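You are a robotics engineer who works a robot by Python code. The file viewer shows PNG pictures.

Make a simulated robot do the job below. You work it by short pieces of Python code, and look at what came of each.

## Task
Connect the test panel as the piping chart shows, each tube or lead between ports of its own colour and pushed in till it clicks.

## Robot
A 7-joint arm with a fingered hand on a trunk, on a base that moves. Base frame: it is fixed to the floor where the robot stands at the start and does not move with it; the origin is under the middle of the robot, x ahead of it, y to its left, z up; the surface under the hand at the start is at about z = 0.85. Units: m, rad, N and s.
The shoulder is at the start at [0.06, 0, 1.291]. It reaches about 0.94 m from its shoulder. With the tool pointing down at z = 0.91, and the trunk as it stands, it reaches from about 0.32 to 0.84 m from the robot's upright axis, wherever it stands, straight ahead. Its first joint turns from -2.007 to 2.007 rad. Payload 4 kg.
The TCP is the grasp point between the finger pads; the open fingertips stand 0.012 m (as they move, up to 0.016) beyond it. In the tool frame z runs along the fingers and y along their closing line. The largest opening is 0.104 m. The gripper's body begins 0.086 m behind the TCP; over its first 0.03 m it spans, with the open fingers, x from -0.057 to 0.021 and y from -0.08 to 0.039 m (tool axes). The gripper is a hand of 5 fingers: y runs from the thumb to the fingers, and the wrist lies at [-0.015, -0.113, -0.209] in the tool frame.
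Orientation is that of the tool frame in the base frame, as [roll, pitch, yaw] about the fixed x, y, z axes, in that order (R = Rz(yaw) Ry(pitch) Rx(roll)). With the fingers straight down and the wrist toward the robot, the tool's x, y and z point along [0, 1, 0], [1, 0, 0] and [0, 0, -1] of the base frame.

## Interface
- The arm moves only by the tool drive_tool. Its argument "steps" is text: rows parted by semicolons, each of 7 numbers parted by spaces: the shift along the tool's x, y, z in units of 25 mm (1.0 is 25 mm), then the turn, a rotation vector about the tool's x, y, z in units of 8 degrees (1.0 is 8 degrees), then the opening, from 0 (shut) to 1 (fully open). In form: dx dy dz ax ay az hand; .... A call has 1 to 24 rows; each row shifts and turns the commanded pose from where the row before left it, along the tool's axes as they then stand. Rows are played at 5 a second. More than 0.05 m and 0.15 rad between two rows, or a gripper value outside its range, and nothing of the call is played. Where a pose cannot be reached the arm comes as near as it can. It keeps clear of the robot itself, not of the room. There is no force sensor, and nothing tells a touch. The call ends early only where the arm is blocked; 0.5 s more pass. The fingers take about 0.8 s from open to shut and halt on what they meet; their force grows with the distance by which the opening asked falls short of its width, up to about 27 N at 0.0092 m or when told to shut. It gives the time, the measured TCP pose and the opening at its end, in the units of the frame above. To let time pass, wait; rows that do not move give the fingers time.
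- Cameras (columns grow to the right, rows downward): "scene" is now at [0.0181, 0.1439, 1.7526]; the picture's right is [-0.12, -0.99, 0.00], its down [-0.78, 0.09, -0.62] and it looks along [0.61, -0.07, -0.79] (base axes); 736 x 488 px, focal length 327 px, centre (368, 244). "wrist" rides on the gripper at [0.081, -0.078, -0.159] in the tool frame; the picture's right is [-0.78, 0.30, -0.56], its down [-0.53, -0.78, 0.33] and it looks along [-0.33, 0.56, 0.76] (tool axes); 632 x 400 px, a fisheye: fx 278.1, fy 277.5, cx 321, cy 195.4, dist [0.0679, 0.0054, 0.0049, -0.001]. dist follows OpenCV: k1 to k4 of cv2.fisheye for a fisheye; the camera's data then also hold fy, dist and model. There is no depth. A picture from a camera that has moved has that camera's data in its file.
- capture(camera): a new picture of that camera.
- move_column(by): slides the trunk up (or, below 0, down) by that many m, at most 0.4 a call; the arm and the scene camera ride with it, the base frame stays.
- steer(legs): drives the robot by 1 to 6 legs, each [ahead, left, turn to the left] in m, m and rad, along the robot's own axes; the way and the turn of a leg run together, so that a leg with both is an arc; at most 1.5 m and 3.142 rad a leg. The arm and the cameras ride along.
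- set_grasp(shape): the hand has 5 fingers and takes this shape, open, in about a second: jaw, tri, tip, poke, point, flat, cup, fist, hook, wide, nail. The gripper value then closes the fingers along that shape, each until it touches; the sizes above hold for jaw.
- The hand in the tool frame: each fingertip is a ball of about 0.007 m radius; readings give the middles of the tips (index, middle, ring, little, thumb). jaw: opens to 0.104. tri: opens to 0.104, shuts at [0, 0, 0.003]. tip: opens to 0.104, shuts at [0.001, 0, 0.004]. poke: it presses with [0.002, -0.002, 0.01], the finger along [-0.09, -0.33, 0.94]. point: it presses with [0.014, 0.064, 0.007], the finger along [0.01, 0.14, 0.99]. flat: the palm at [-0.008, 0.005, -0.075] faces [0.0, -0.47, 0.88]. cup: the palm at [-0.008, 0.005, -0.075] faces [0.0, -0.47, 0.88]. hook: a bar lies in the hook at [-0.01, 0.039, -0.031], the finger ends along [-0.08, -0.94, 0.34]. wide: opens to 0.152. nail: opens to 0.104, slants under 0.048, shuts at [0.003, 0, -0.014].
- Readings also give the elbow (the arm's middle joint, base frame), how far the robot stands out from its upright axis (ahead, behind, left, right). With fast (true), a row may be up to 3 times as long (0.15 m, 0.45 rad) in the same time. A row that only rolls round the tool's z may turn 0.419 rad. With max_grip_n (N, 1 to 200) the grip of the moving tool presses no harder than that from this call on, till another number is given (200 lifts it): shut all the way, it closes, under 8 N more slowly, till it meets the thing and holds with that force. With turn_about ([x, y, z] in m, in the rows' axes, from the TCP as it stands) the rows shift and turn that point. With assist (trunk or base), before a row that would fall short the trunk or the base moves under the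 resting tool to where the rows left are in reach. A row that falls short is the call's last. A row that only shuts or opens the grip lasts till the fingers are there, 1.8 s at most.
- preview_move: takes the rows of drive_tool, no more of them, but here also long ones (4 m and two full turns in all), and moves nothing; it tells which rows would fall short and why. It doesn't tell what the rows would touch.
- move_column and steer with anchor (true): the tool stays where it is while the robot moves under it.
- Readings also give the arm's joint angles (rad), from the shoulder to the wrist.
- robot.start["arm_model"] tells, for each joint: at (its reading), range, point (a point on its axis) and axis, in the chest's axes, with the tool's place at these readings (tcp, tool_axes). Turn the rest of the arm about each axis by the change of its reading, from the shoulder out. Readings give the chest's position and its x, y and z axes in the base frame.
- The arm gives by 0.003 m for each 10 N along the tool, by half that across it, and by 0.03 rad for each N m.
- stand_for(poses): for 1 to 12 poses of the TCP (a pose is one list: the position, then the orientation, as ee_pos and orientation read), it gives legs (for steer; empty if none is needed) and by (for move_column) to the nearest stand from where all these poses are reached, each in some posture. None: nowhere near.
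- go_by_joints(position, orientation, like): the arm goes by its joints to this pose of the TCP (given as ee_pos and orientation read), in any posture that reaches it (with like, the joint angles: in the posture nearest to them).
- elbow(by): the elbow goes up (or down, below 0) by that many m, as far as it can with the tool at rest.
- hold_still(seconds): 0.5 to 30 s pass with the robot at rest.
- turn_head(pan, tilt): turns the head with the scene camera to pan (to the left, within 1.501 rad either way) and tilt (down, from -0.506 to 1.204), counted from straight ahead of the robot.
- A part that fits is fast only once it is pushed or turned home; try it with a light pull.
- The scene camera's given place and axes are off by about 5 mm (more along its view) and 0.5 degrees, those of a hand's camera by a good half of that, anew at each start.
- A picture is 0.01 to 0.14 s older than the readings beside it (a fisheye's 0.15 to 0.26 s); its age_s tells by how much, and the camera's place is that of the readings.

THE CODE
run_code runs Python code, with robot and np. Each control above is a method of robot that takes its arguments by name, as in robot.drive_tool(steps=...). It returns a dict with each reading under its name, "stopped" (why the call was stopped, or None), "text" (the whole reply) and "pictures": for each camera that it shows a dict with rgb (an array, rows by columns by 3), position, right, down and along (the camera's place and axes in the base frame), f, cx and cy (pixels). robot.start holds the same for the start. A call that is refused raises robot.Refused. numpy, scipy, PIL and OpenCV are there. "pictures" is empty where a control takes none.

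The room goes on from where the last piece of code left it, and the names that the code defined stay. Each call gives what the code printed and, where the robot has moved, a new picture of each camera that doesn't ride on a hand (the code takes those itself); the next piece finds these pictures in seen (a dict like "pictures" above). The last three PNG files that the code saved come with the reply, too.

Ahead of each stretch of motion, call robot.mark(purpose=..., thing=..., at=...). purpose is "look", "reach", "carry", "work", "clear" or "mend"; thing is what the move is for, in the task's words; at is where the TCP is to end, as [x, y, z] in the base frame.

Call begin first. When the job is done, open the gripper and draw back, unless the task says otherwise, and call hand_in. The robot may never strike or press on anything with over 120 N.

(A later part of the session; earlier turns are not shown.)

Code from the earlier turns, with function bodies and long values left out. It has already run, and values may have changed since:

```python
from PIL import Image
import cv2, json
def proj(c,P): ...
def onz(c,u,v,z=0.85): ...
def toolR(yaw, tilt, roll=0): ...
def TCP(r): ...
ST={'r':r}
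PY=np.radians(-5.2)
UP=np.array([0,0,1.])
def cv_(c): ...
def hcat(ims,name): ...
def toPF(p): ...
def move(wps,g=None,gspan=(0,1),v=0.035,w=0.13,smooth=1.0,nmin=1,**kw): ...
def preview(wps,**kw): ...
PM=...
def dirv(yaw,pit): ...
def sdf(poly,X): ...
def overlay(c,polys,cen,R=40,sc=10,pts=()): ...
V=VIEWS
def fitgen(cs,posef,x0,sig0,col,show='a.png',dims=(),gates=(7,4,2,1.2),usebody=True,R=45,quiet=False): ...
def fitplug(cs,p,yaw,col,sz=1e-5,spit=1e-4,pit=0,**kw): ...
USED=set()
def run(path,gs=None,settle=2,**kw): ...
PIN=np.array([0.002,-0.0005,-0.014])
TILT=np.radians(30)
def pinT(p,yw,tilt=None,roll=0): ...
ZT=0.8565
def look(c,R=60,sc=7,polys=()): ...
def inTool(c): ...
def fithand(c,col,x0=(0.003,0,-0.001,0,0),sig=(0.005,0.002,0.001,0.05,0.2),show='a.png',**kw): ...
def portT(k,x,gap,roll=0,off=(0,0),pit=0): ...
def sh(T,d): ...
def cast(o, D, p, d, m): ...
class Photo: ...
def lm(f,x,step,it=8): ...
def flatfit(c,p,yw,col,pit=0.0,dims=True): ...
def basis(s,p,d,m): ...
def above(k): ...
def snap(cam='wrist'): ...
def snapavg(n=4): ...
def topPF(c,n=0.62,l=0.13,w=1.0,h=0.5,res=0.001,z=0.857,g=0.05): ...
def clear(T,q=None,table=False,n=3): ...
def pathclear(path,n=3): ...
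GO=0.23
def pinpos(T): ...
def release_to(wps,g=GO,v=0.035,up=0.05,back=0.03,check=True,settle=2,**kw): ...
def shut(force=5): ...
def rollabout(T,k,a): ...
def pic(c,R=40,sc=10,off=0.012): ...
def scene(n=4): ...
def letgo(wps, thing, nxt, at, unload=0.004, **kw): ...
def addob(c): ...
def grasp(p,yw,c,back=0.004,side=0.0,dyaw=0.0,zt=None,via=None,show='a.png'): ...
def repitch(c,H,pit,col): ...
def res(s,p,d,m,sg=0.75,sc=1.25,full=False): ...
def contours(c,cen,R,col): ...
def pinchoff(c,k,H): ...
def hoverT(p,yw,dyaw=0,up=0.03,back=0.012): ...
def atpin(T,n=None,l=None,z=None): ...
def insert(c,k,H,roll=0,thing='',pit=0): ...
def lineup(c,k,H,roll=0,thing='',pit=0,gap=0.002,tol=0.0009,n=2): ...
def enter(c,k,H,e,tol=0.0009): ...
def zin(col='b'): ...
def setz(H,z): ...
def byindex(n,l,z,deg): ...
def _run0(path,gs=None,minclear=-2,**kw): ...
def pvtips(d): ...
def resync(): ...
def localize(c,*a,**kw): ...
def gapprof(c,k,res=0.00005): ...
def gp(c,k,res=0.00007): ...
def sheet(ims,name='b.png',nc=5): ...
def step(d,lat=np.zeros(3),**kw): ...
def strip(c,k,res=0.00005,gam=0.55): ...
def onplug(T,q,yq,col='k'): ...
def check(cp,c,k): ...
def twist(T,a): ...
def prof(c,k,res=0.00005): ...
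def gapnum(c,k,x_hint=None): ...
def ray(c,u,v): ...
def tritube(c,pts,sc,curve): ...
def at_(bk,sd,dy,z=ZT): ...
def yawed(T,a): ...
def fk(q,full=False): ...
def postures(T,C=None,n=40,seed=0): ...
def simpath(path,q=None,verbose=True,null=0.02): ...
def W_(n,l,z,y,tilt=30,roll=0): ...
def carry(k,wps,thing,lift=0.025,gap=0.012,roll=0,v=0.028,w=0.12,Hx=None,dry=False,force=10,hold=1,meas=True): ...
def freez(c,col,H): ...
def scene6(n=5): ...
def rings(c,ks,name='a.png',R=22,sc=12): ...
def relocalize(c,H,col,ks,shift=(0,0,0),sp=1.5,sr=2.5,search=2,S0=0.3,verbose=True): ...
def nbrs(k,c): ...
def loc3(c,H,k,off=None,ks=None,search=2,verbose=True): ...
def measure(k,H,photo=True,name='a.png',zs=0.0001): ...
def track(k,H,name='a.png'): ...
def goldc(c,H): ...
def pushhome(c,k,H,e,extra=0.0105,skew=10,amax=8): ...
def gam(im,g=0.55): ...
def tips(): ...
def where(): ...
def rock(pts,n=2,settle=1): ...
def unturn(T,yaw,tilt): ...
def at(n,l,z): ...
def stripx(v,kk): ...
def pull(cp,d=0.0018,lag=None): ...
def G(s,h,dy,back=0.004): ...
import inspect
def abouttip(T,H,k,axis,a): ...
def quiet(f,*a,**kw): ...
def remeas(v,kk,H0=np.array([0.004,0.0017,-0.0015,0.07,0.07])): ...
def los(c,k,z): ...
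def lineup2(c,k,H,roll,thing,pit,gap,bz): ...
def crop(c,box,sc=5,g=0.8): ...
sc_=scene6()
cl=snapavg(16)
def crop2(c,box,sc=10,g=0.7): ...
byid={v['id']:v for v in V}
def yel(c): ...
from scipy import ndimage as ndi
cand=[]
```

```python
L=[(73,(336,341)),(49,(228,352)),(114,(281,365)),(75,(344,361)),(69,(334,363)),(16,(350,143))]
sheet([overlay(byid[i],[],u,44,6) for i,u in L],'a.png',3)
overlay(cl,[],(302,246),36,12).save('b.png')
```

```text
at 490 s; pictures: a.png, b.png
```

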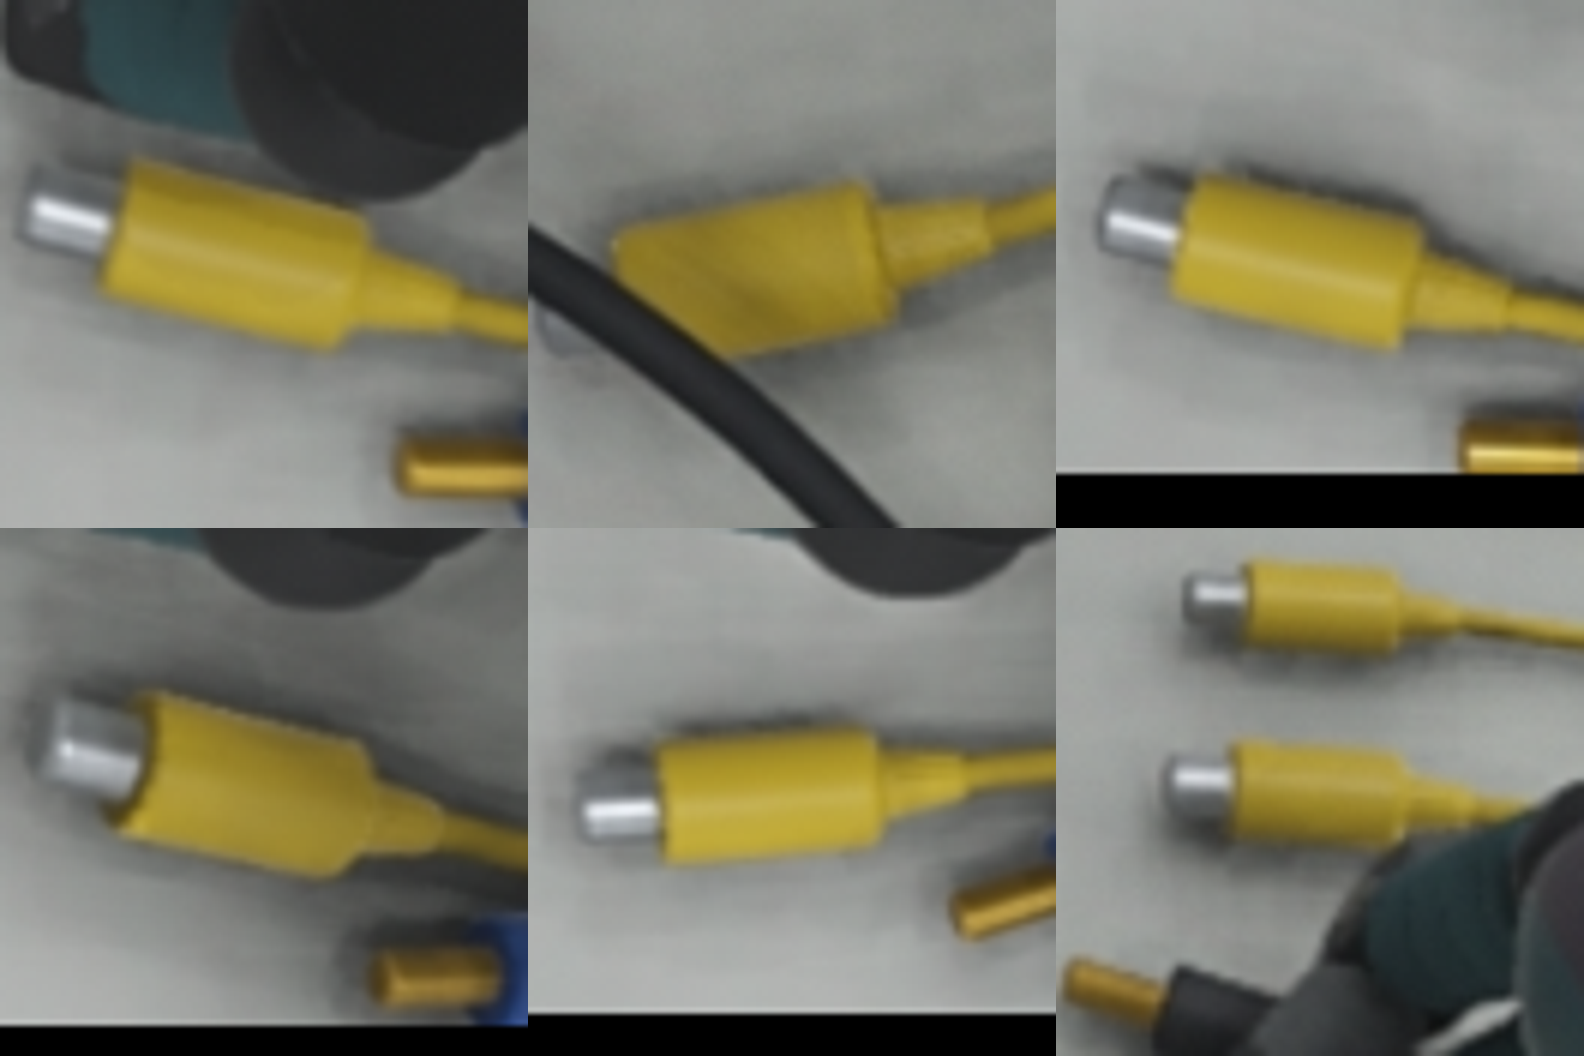

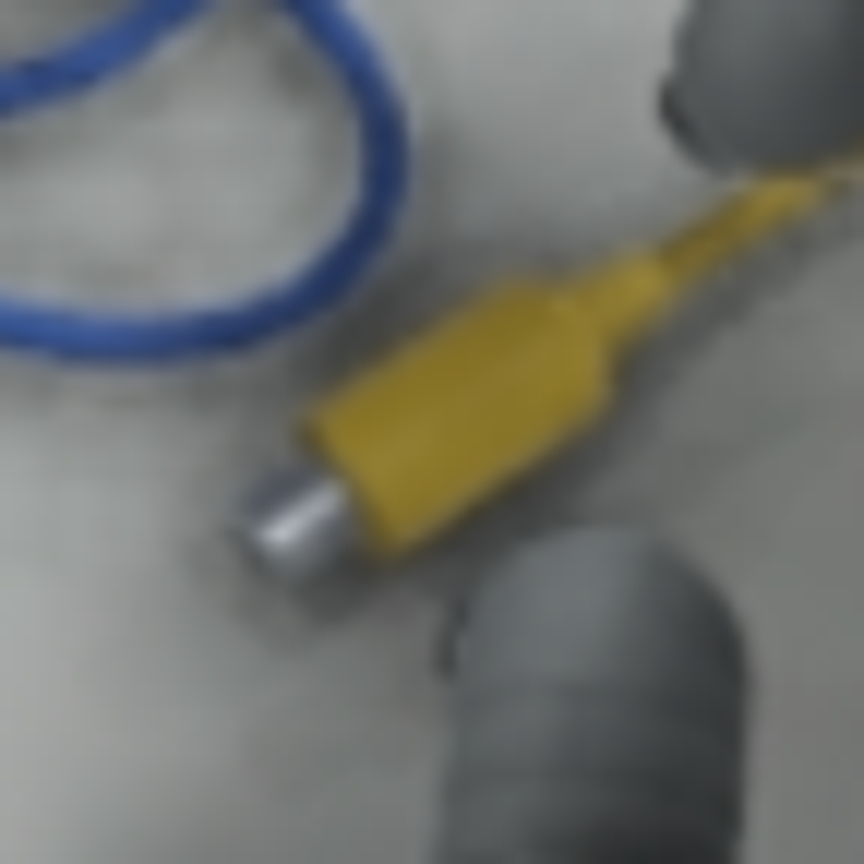

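```python
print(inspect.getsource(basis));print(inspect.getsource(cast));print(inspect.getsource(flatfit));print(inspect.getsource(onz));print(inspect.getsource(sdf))
_cont2=contours
def contours(c,cen,R,col):
    if col!='y':return _cont2(c,cen,R,col)
    x0,y0=int(cen[0])-R,int(cen[1])-R;U=4
    a=np.array(Image.fromarray(c['rgb']).crop((x0,y0,x0+2*R,y0+2*R))).astype(np.float32)
    a=cv2.GaussianBlur(cv2.resize(a,None,fx=U,fy=U,interpolation=cv2.INTER_CUBIC),(0,0),1.2)
    Y=(a[...,0]+a[...,1])/2-a[...,2];mx=cv2.GaussianBlur(ndi.maximum_filter(Y,size=25),(0,0),3)
    m=(Y>0.5*mx)&(mx>35)
    cs,_=cv2.findContours(m.astype(np.uint8),cv2.RETR_LIST,cv2.CHAIN_APPROX_NONE);cs=[x[:,0] for x in cs if len(x)>25]
    return np.zeros((0,2)),((np.vstack(cs)+.5)/U-.5+[x0,y0])[::2] if cs else np.zeros((0,2))
def ystart(c,u0,u1,z=0.857):
    a,b=onz(cv_(c),np.array(u0,float),z),onz(cv_(c),np.array(u1,float),z);return (a+b)/2,np.arctan2(*(a-b)[1::-1])
def px(cen,xy,R=44,sc=6):return np.array(cen)-R+np.array(xy)/sc-.5
YT={73:(px((336,341),(118,228)),px((336,341),(352,284))),114:(px((281,365),(1188-1056,236)),px((281,365),(1412-1056,288))),69:(px((334,363),(660-528,805-528)),px((334,363),(880-528,788-528)))}
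ims=[]
for i,(u0,u1) in YT.items():
    p_,y_=ystart(byid[i],u0,u1)
    x,sd,n=fitgen([byid[i]],lambda x,c:(x[:3],dirv(x[3],x[4])),np.r_[p_,y_,0],[0.01,0.01,1e-5,0.3,1e-4],'y',dims=('rb','hb','rc'),gates=(6,3,2,1.2),show='t%d.png'%i);print(x,n);ims.append(Image.open('t%d.png'%i).resize((540,540)))
hcat(ims,'a.png')
```

```text
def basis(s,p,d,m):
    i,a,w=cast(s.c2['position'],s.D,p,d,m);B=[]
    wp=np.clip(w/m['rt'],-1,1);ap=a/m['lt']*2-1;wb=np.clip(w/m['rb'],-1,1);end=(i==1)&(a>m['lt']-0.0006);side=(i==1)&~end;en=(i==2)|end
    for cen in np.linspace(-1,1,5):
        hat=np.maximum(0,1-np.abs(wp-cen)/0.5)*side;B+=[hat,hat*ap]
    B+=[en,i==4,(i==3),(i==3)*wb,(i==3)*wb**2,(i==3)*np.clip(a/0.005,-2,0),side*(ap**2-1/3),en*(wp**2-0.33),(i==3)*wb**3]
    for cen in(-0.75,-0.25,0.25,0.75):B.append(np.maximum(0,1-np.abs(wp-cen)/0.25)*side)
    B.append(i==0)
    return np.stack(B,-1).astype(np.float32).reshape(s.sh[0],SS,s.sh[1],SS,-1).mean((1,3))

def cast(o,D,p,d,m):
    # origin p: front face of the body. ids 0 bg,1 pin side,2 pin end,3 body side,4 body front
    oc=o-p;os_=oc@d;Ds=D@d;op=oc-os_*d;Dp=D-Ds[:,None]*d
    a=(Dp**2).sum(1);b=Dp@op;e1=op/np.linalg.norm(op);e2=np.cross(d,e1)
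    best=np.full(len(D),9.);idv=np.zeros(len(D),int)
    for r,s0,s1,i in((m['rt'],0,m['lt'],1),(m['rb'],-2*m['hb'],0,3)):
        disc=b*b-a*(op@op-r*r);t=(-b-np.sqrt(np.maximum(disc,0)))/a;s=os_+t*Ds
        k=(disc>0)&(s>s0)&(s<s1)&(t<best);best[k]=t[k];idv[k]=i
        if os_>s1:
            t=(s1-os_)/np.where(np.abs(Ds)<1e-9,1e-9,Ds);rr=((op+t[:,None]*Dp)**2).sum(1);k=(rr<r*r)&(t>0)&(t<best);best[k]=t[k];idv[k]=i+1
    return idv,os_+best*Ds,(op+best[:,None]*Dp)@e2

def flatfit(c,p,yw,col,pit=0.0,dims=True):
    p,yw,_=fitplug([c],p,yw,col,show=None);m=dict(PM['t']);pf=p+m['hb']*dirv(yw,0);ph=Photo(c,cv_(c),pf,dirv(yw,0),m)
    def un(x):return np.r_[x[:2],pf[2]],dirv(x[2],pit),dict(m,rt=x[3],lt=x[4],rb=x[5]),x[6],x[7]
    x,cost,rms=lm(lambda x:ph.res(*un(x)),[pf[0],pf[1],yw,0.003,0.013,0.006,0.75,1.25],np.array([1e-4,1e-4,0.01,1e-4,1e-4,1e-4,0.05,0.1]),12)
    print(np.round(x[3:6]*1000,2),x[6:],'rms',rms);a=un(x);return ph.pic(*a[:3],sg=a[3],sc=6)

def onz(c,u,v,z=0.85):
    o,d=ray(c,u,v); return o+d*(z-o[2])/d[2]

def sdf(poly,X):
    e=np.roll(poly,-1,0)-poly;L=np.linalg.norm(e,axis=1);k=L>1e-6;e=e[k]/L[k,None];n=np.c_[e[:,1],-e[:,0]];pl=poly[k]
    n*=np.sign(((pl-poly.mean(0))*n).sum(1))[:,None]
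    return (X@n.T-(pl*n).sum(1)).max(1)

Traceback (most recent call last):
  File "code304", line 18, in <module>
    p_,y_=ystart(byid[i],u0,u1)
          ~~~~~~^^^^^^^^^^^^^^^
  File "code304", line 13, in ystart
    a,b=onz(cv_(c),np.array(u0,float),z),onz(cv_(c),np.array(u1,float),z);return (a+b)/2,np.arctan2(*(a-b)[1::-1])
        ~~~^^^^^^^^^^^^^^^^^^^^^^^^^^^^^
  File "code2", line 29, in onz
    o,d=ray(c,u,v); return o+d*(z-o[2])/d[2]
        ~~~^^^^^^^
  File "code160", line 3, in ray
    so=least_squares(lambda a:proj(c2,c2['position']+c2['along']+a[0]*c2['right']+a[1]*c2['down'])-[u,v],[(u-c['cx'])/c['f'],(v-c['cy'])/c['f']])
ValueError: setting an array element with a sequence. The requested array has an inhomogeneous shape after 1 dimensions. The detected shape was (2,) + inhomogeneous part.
at 490 s; pictures: none, as the robot has not moved
```

```python
def ystart(c,u0,u1,z=0.857):
    a,b=onz(cv_(c),*u0,z),onz(cv_(c),*u1,z);return (a+b)/2,np.arctan2(*(a-b)[1::-1])
ims=[];YF={}
for i,(u0,u1) in YT.items():
    p_,y_=ystart(byid[i],u0,u1)
    x,sd,n=fitgen([byid[i]],lambda x,c:(x[:3],dirv(x[3],x[4])),np.r_[p_,y_,0],[0.01,0.01,1e-5,0.3,1e-4],'y',dims=('rb','hb','rc'),gates=(6,3,2,1.2),show='t.png');print(x,n);ims.append(Image.open('t.png').resize((540,540)));YF[i]=x
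hcat(ims,'a.png')
```

```text
{'rb': 0.0067, 'hb': 0.0113, 'rc': 0.0041}
[ 0.6064  0.1562  0.857   1.6534 -0.    ] [(0, 240)]
{'rb': 0.0066, 'hb': 0.0118, 'rc': 0.0039}
[ 0.6076  0.158   0.857   1.5825 -0.    ] [(0, 229)]
{'rb': 0.0065, 'hb': 0.0113, 'rc': 0.0039}
[ 0.6061  0.1555  0.857   1.7489 -0.    ] [(0, 216)]
at 490 s; pictures: t.png, a.png
```

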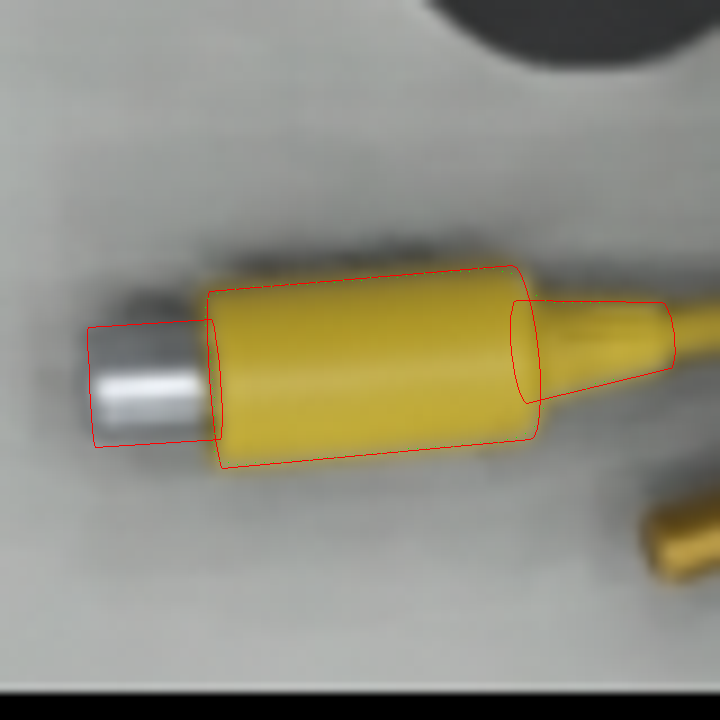

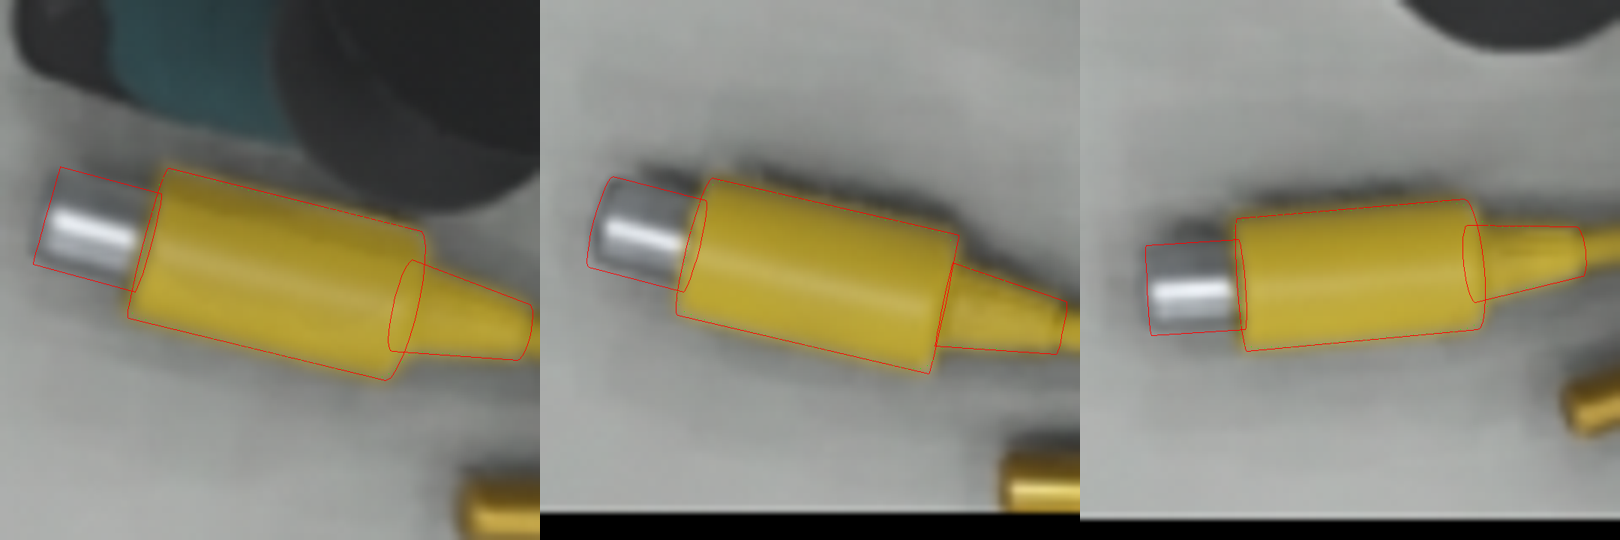

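```python
PM['y'].update(rb=0.0066,hb=0.0114,rc=0.004,lt=0.009,rt=0.0044)
def ypitch(c,c2,x,pits,mask=None,back=0.008,pad=3,show=False):
    m=PM['y'];d=dirv(x[3],x[4]);pf=x[:3]+m['hb']*d
    ph=Photo(c,c2,pf,d,m,back=back,pad=pad,mask=mask);ray_=(pf-c2['position']);ray_/=-ray_[2];out=[]
    sl=ray_@dirv(x[3]+np.pi/2,0)
    for pt in np.radians(pits):
        zf=x[2]+m['hb']*np.sin(pt);p0=pf+ray_*(pf[2]-zf);y0=x[3]-(pt-x[4])*sl
        f=lambda y:ph.res(np.r_[y[:2],zf],dirv(y[2],pt),m,0.72,1.35)
        y,cost,rms=lm(f,[p0[0],p0[1],y0],np.array([1e-4,1e-4,0.01]),4)
        out.append((cost,np.r_[np.r_[y[:2],zf]-m['hb']*dirv(y[2],pt),y[2],pt],rms))
    cs=np.array([o[0] for o in out]);print(dict(zip(pits,np.round(cs-cs.min()).tolist())),'rms %.1f'%out[cs.argmin()][2],'yaw %.1f'%np.degrees(out[cs.argmin()][1][3]))
    b=out[cs.argmin()][1];return out,ph.pic(b[:3]+m['hb']*dirv(*b[3:]),dirv(*b[3:]),m,sg=0.72,sc=6)
ims=[]
for i,x in YF.items():
    o,im=ypitch(byid[i],cv_(byid[i]),x,[-12,-8,-4,0,4,8,12]);ims+=im
    x2,sd,n=fitgen([byid[i]],lambda x,c:(x[:3],dirv(x[3],x[4])),x,[0.01,0.01,1e-5,0.3,0.3],'y',gates=(3,2,1.2),show=None);print(np.degrees(x2[3:]),np.degrees(sd[3:]))
sheet([a.resize((300,300)) for a in ims],'a.png',3)
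```

```text
{-12: 22.0, -8: 13.0, -4: 18.0, 0: 0.0, 4: 25.0, 8: 105.0, 12: 255.0} rms 3.5 yaw 95.8
[94.5889 -0.9508] [0.3228 1.5013]
{-12: 12.0, -8: 0.0, -4: 15.0, 0: 46.0, 4: 82.0, 8: 118.0, 12: 166.0} rms 4.1 yaw 91.6
[90.793  -6.2935] [0.2928 1.9037]
{-12: 31.0, -8: 24.0, -4: 17.0, 0: 0.0, 4: 16.0, 8: 70.0, 12: 232.0} rms 4.0 yaw 101.1
[100.1782  -3.1473] [0.3455 1.7027]
at 490 s; pictures: a.png
```

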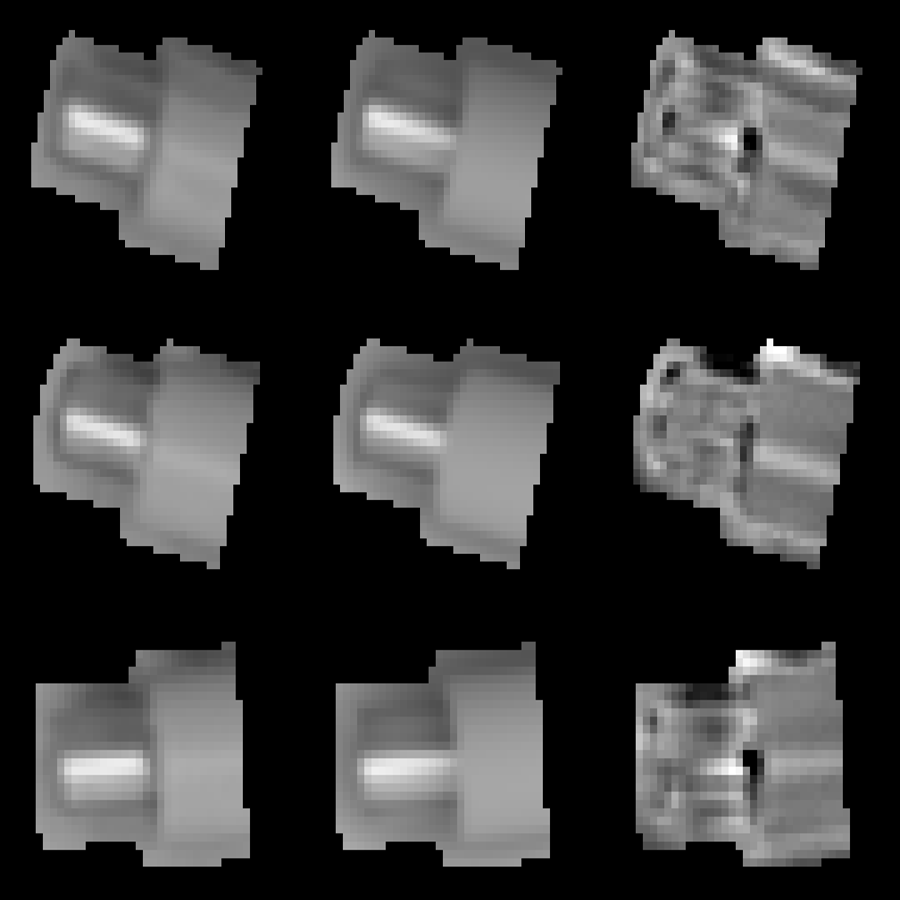

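```python
p,yw=ystart(cl,px((302,246),(340,495),36,12),px((302,246),(570,340),36,12))
p,yw,_=fitplug([cl],p,yw,'y',gates=(6,3,2,1.2),show='b.png');print(toPF(p),np.degrees(yw-PY))
a=topPF(cl,n=0.62,l=0.26,w=0.16,h=0.14,res=0.0002,z=0.854,g=0.01);byid={v['id']:v for v in V}
b=topPF(byid[289],n=0.62,l=0.26,w=0.16,h=0.14,res=0.0002,z=0.854,g=0.01)
b=topPF(sc_ if False else byid[307],n=0.62,l=0.26,w=0.16,h=0.14,res=0.0002,z=0.854,g=0.01)
hcat([a,b],'a.png')
```

```text
plug [0.6263 0.2233 0.857 ] yaw 70.9 pitch -0.0 sd mm [0.12 0.22 0.01] deg [0.8 0. ] [(0, 114)]
[0.6049 0.2761 0.857 ] 75.83836718525505
at 490 s; pictures: b.png, a.png
```

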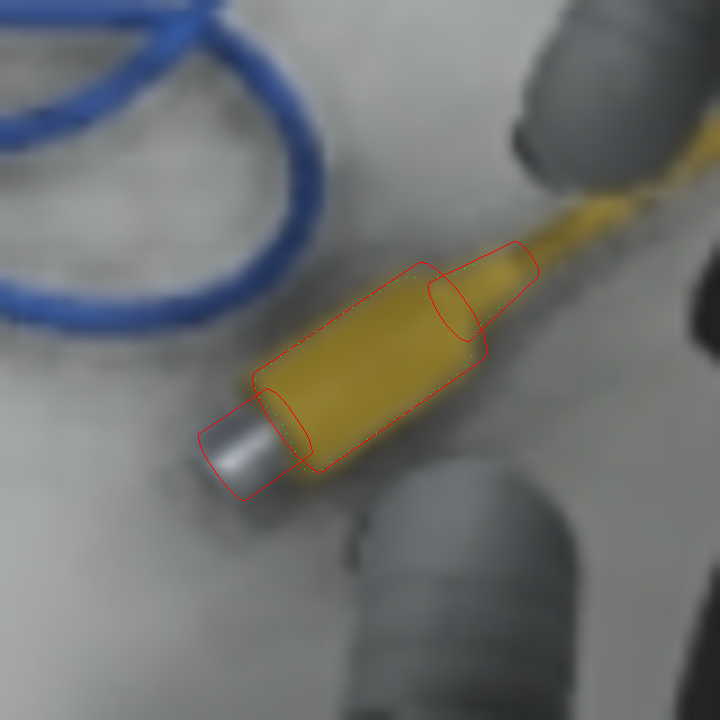

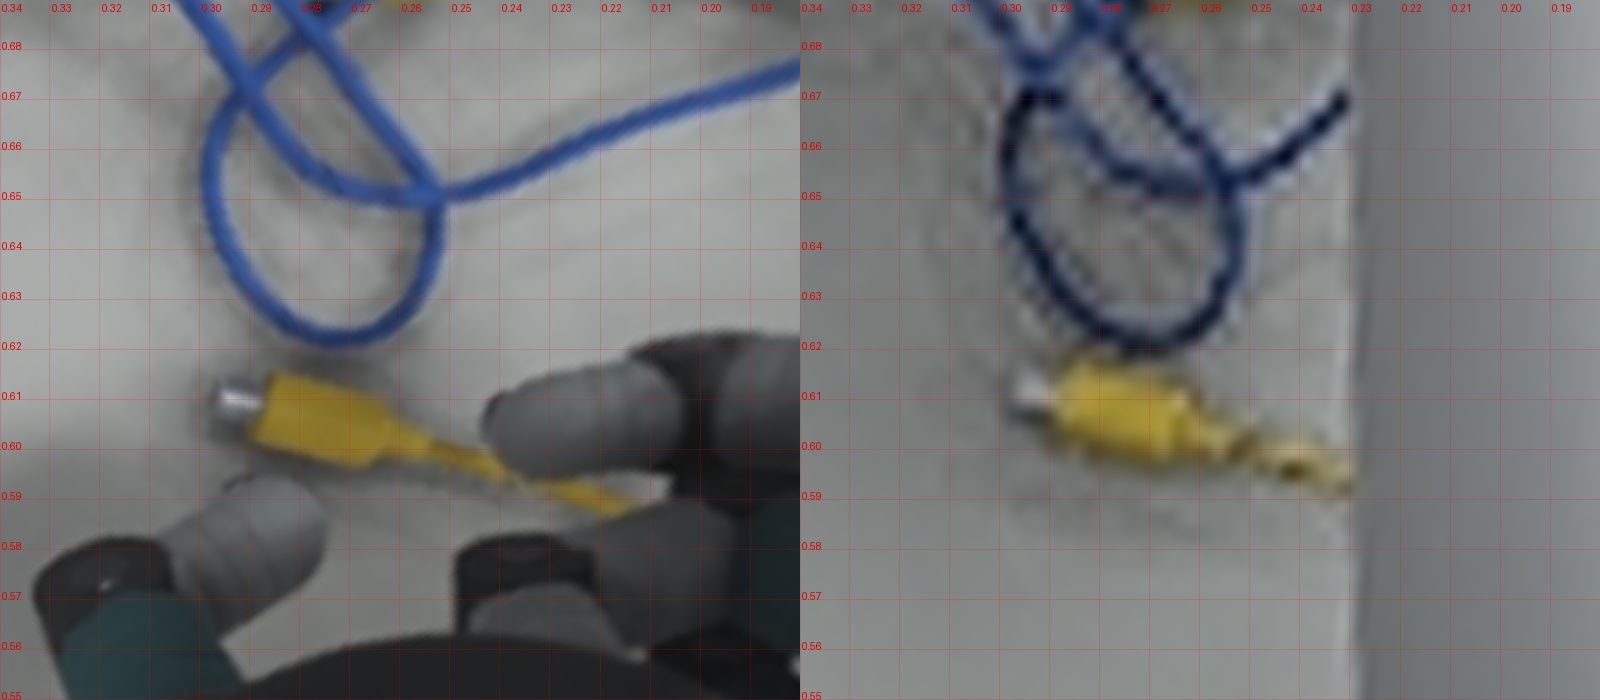

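```python
Th=hoverT(p,yw,np.radians(-3),0.028,0.028)
robot.mark(purpose='reach',thing='yellow lead plug for S2',at=pinT(p,yw)[:3,3].tolist())
print(preview([Th]).split('fingertips')[0])
move([Th],v=0.03,w=0.14)
c=snapavg(3);p,yw,_=fitplug([c],p,yw,'y',gates=(6,3,2,1.2));print(toPF(p),np.degrees(yw-PY));cy0=c
look(c,90,6).save('b.png')
```

```text
every row is in reach

t 492.7 tcp [0.6168 0.1984 0.8716] err mm [-1.4  0.6  0.2] deg [-0.1   0.01 -0.28] open 0.0231 q [ 0.96  1.21  0.74  2.16  0.04 -0.62 -0.3 ] stopped None
plug [0.627  0.2247 0.857 ] yaw 71.2 pitch -0.0 sd mm [0.07 0.1  0.01] deg [0.4 0. ] [(0, 186)]
[0.6055 0.2775 0.857 ] 76.06476531590958
at 493 s; pictures: scene, a.png, b.png
```

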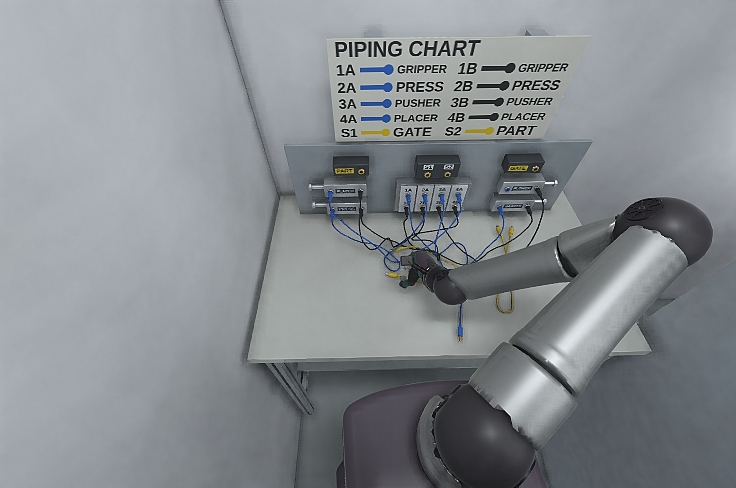

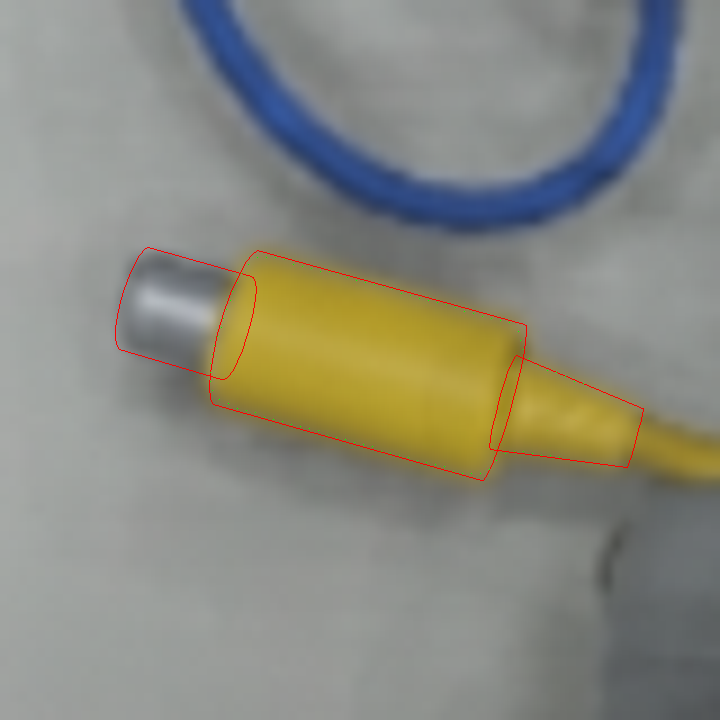

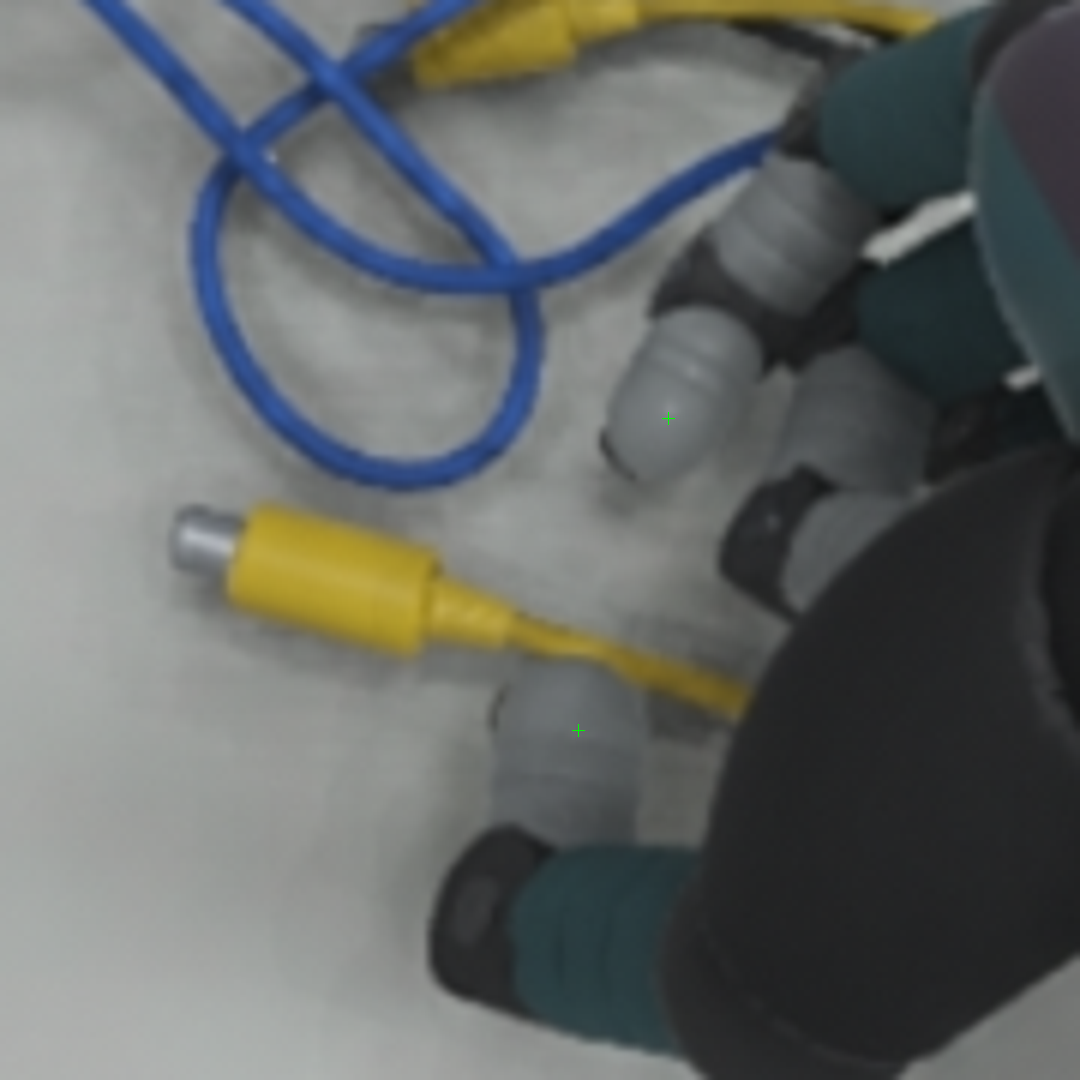

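```python
Tg,c1=grasp(p,yw,c,dyaw=np.radians(-3),side=0.001,zt=ZT-0.0008,via=-0.028*dirv(yw,0)+0.0008*UP,show='b.png')
```

```text
clear [(124, 'plug1B', 'iPIP', 5), (132, 'plug2B', 'iPIP', 0), (138, 'plug2B', 'iMCP', 5)]
t 494.8 tcp [0.6282 0.2238 0.8438] err mm [-0.6 -2.1  1.2] deg [-0.24 -0.04 -0.05] open 0.0248 q [ 0.87  1.32  0.73  2.1   0.05 -0.7  -0.32] stopped None
pinch z 0.8569 [0.0016, 0.019, -0.0144] [0.0019, -0.0193, -0.016]
at 495 s; pictures: scene, b.png
```

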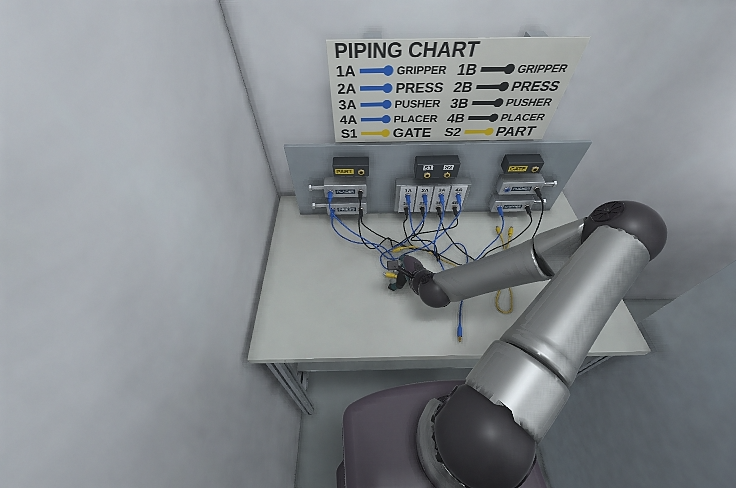

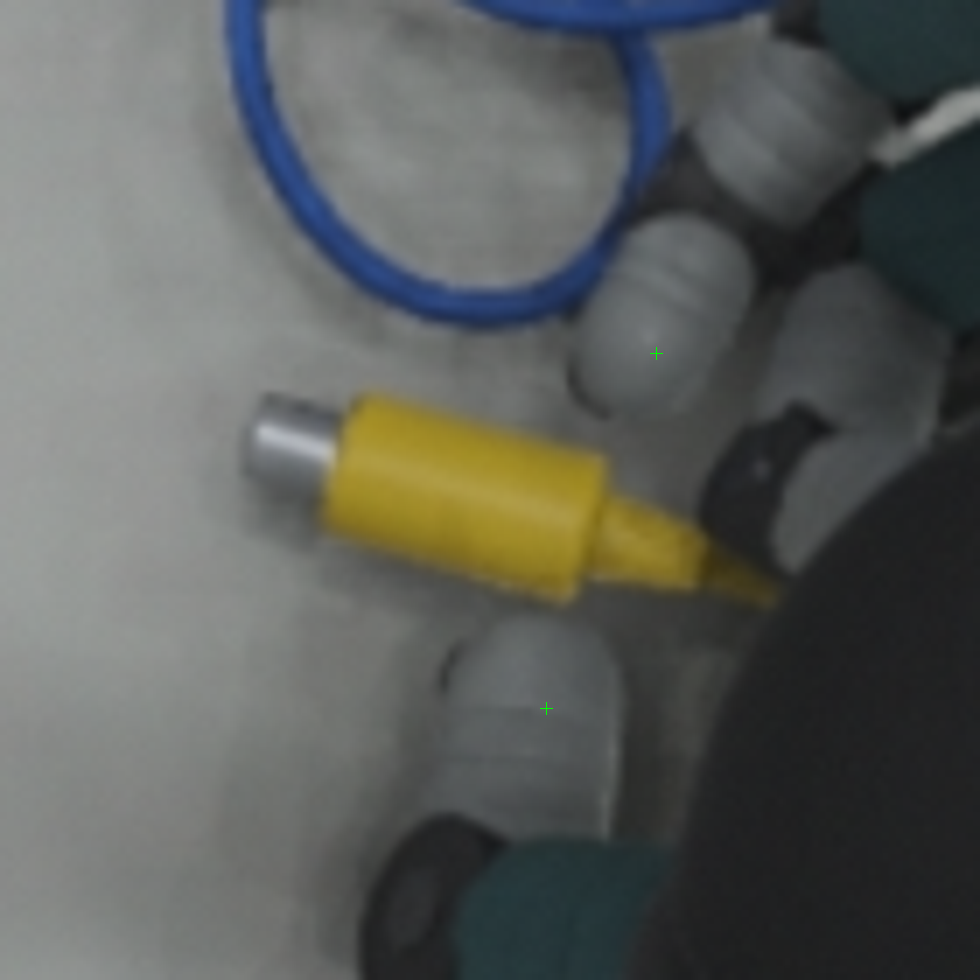

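```python
c=snapavg(3);look(c,70,7).save('b.png')
p2,yw2,_=fitplug([c],p,yw,'y',gates=(10,6,3,2,1.2),show=None);print(toPF(p2),np.degrees(yw2-PY))
x=fithand(c,'y',x0=[0.007,0,0,0.05,0],sig=(0.008,0.003,0.0001,0.2,0.001),show='a.png',gates=(8,6,3,2,1.2))
```

```text
plug [0.6301 0.2309 0.857 ] yaw 70.3 pitch -0.0 sd mm [0.06 0.09 0.01] deg [0.3 0. ] [(0, 214)]
[0.608  0.2839 0.857 ] 75.2452592651329
in hand mm [12.1  1.1  0. ] yaw,pitch [ 2.1 -0. ] sd [0.1 0.1 0.1] [0.3 0.1] tip [32.5  1.8  0. ] [(0, 215)] tips [[-0.5, -19.5, 0.1], [-1.1, 18.8, 1.7]]
at 495 s; pictures: b.png, a.png
```

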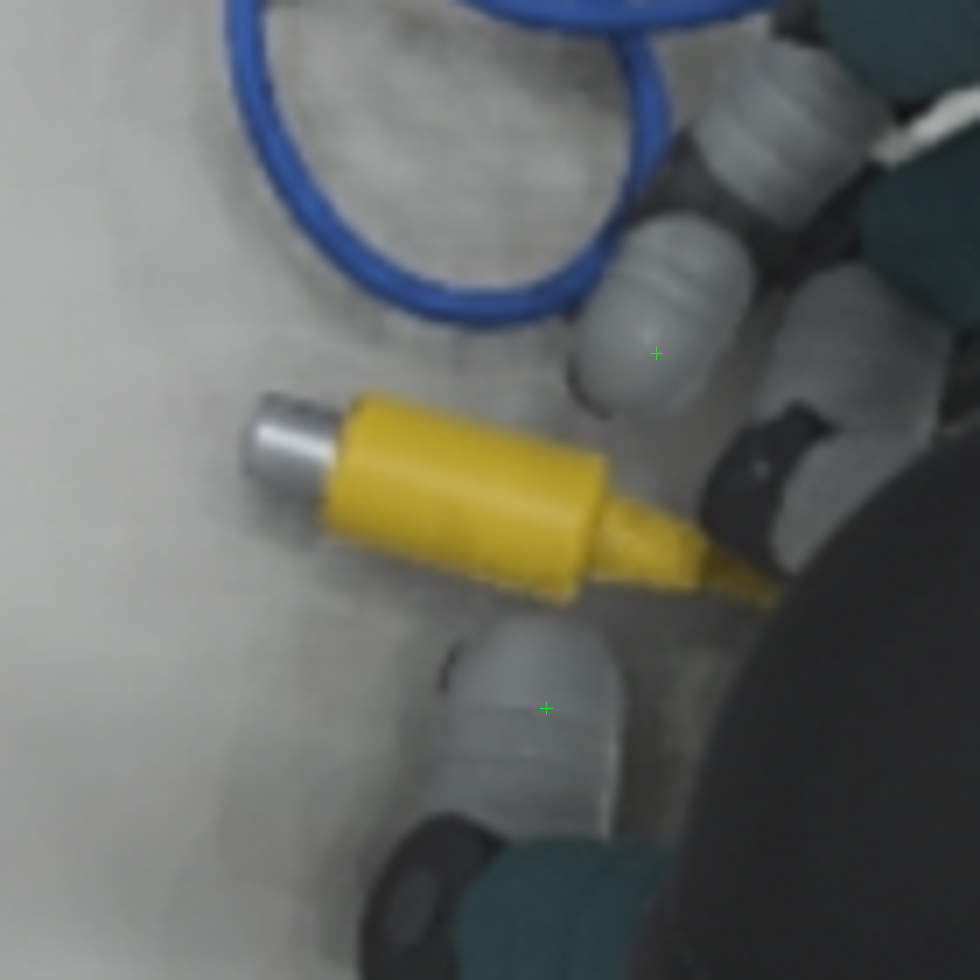

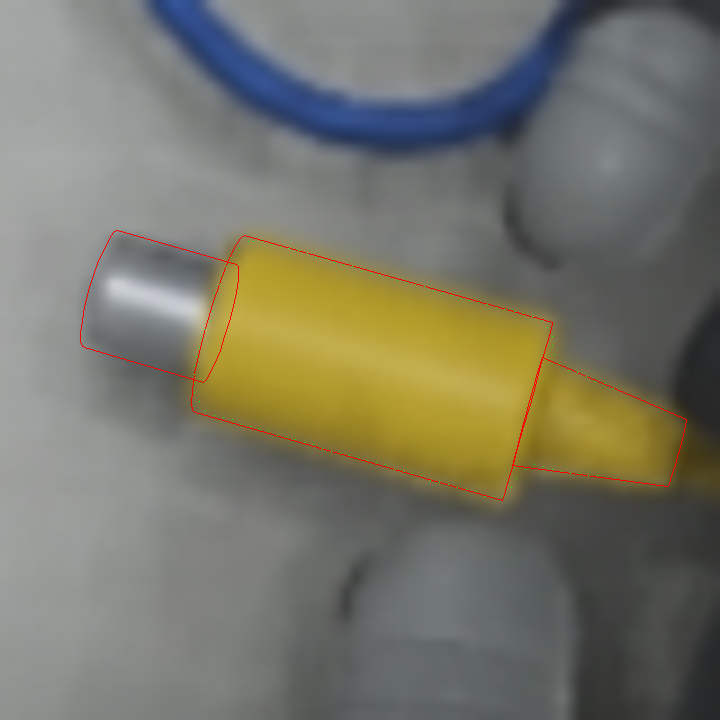

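```python
P0=pinpos(ST['cmd']);ya=yw-np.radians(3);fw=dirv(ya,0)
print(np.round(pinT(P0,ya)-ST['cmd'],4))
A=pinT(P0+0.0012*UP,ya,np.radians(21));B=pinT(P0+0.0012*UP+0.0085*fw+0.0005*dirv(ya+np.pi/2,0),ya,np.radians(21));C=pinT(P0+0.0085*fw+0.0005*dirv(ya+np.pi/2,0)-0.0004*UP,ya,np.radians(28))
robot.mark(purpose='mend',thing='yellow lead plug for S2',at=C[:3,3].tolist())
move([A,B,C],v=0.005,w=0.09,smooth=0.3)
c=snapavg(3);look(c,70,7).save('b.png');print('pinch z %.4f'%pinpos(TCP(ST['r']))[2])
x=fithand(c,'y',x0=[0.005,0,0,0.05,0.03],sig=(0.008,0.003,0.0001,0.2,0.1),show='a.png',gates=(8,6,3,2,1.2))
```

```text
[[0. 0. 0. 0.]
 [0. 0. 0. 0.]
 [0. 0. 0. 0.]
 [0. 0. 0. 0.]]
t 497.2 tcp [0.6295 0.2335 0.8439] err mm [-1.9 -0.   1.9] deg [-0.27  0.2  -0.16] open 0.0253 q [ 0.8   1.29  0.72  2.1   0.13 -0.72 -0.33] stopped None
pinch z 0.8572
in hand mm [ 2.3  0.9 -0. ] yaw,pitch [-0.1 -1.9] sd [0.2 0.1 0.1] [1.1 2.4] tip [22.6  0.9 -0.7] [(0, 200)] tips [[-0.5, -19.5, 0.1], [-0.3, 19.7, 0.5]]
at 497 s; pictures: scene, b.png, a.png
```

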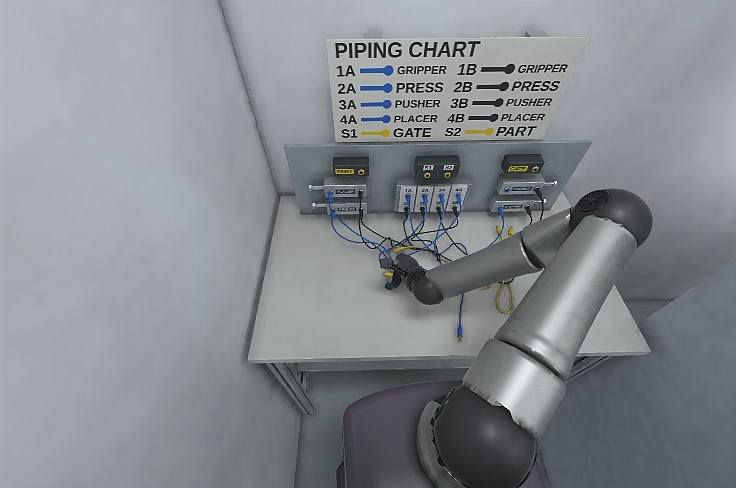

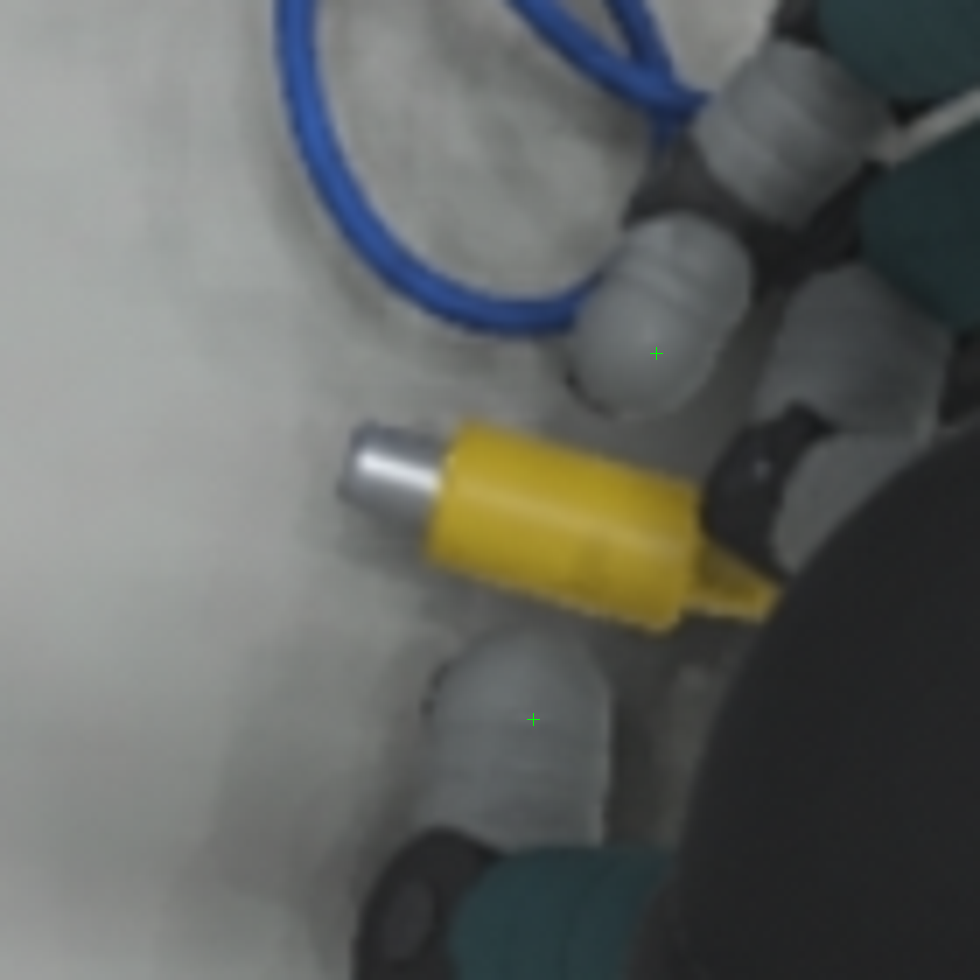

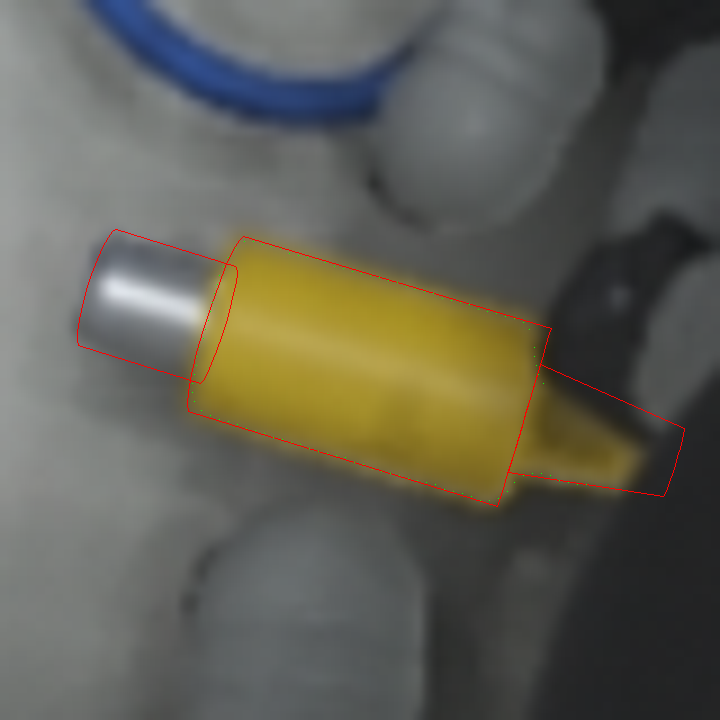

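```python
def fmask(c):
    c2=cv_(inTool(c));ft=(np.array(c['r']['fingertips'])[[0,4]]-PIN)@toolR(0,TILT).T;fu=proj(c2,ft)
    return lambda X:(np.linalg.norm(X-fu[0],axis=1)>14)&(np.linalg.norm(X-fu[1],axis=1)>16)
x[2]=-0.0005;o,_=ypitch(inTool(c),cv_(inTool(c)),x,[-9,-6,-3,0,3,6,9],mask=fmask(c),back=0.006);cflat=c
robot.mark(purpose='reach',thing='yellow lead plug for S2',at=C[:3,3].tolist())
T1=sh(ST['cmd'],-0.0018*fw);run([T1,T1,T1],[GO,0.0,0.0],settle=0,max_grip_n=5)
import time;time.sleep(0.3)
c=snapavg(3);x=fithand(c,'y',x0=[0.004,0.001,-0.0005,0.03,0.03],sig=(0.008,0.003,0.0001,0.2,0.1),show='a.png',gates=(6,3,2,1.2))
o,_=ypitch(inTool(c),cv_(inTool(c)),x,[-9,-6,-3,0,3,6,9],mask=fmask(c),back=0.006)
```

```text
{-9: 8.0, -6: 0.0, -3: 4.0, 0: 10.0, 3: 25.0, 6: 43.0, 9: 84.0} rms 2.6 yaw 0.2
t 498.6 tcp [0.6283 0.2328 0.8424] err mm [-2.4  1.   0.4] deg [-0.37 -0.05 -0.13] open 0.0104 q [ 0.8   1.29  0.72  2.1   0.12 -0.73 -0.33] stopped None
in hand mm [ 3.2  0.6 -0.5] yaw,pitch [3.  5.4] sd [0.1 0.1 0.1] [0.8 1.4] tip [23.5  1.6  1.4] [(0, 160)] tips [[0.6, -11.8, 0.6], [-0.4, 13.6, 2.5]]
{-9: 5.0, -6: 0.0, -3: 4.0, 0: 16.0, 3: 28.0, 6: 42.0, 9: 64.0} rms 2.7 yaw -1.9
at 499 s; pictures: scene, a.png
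```

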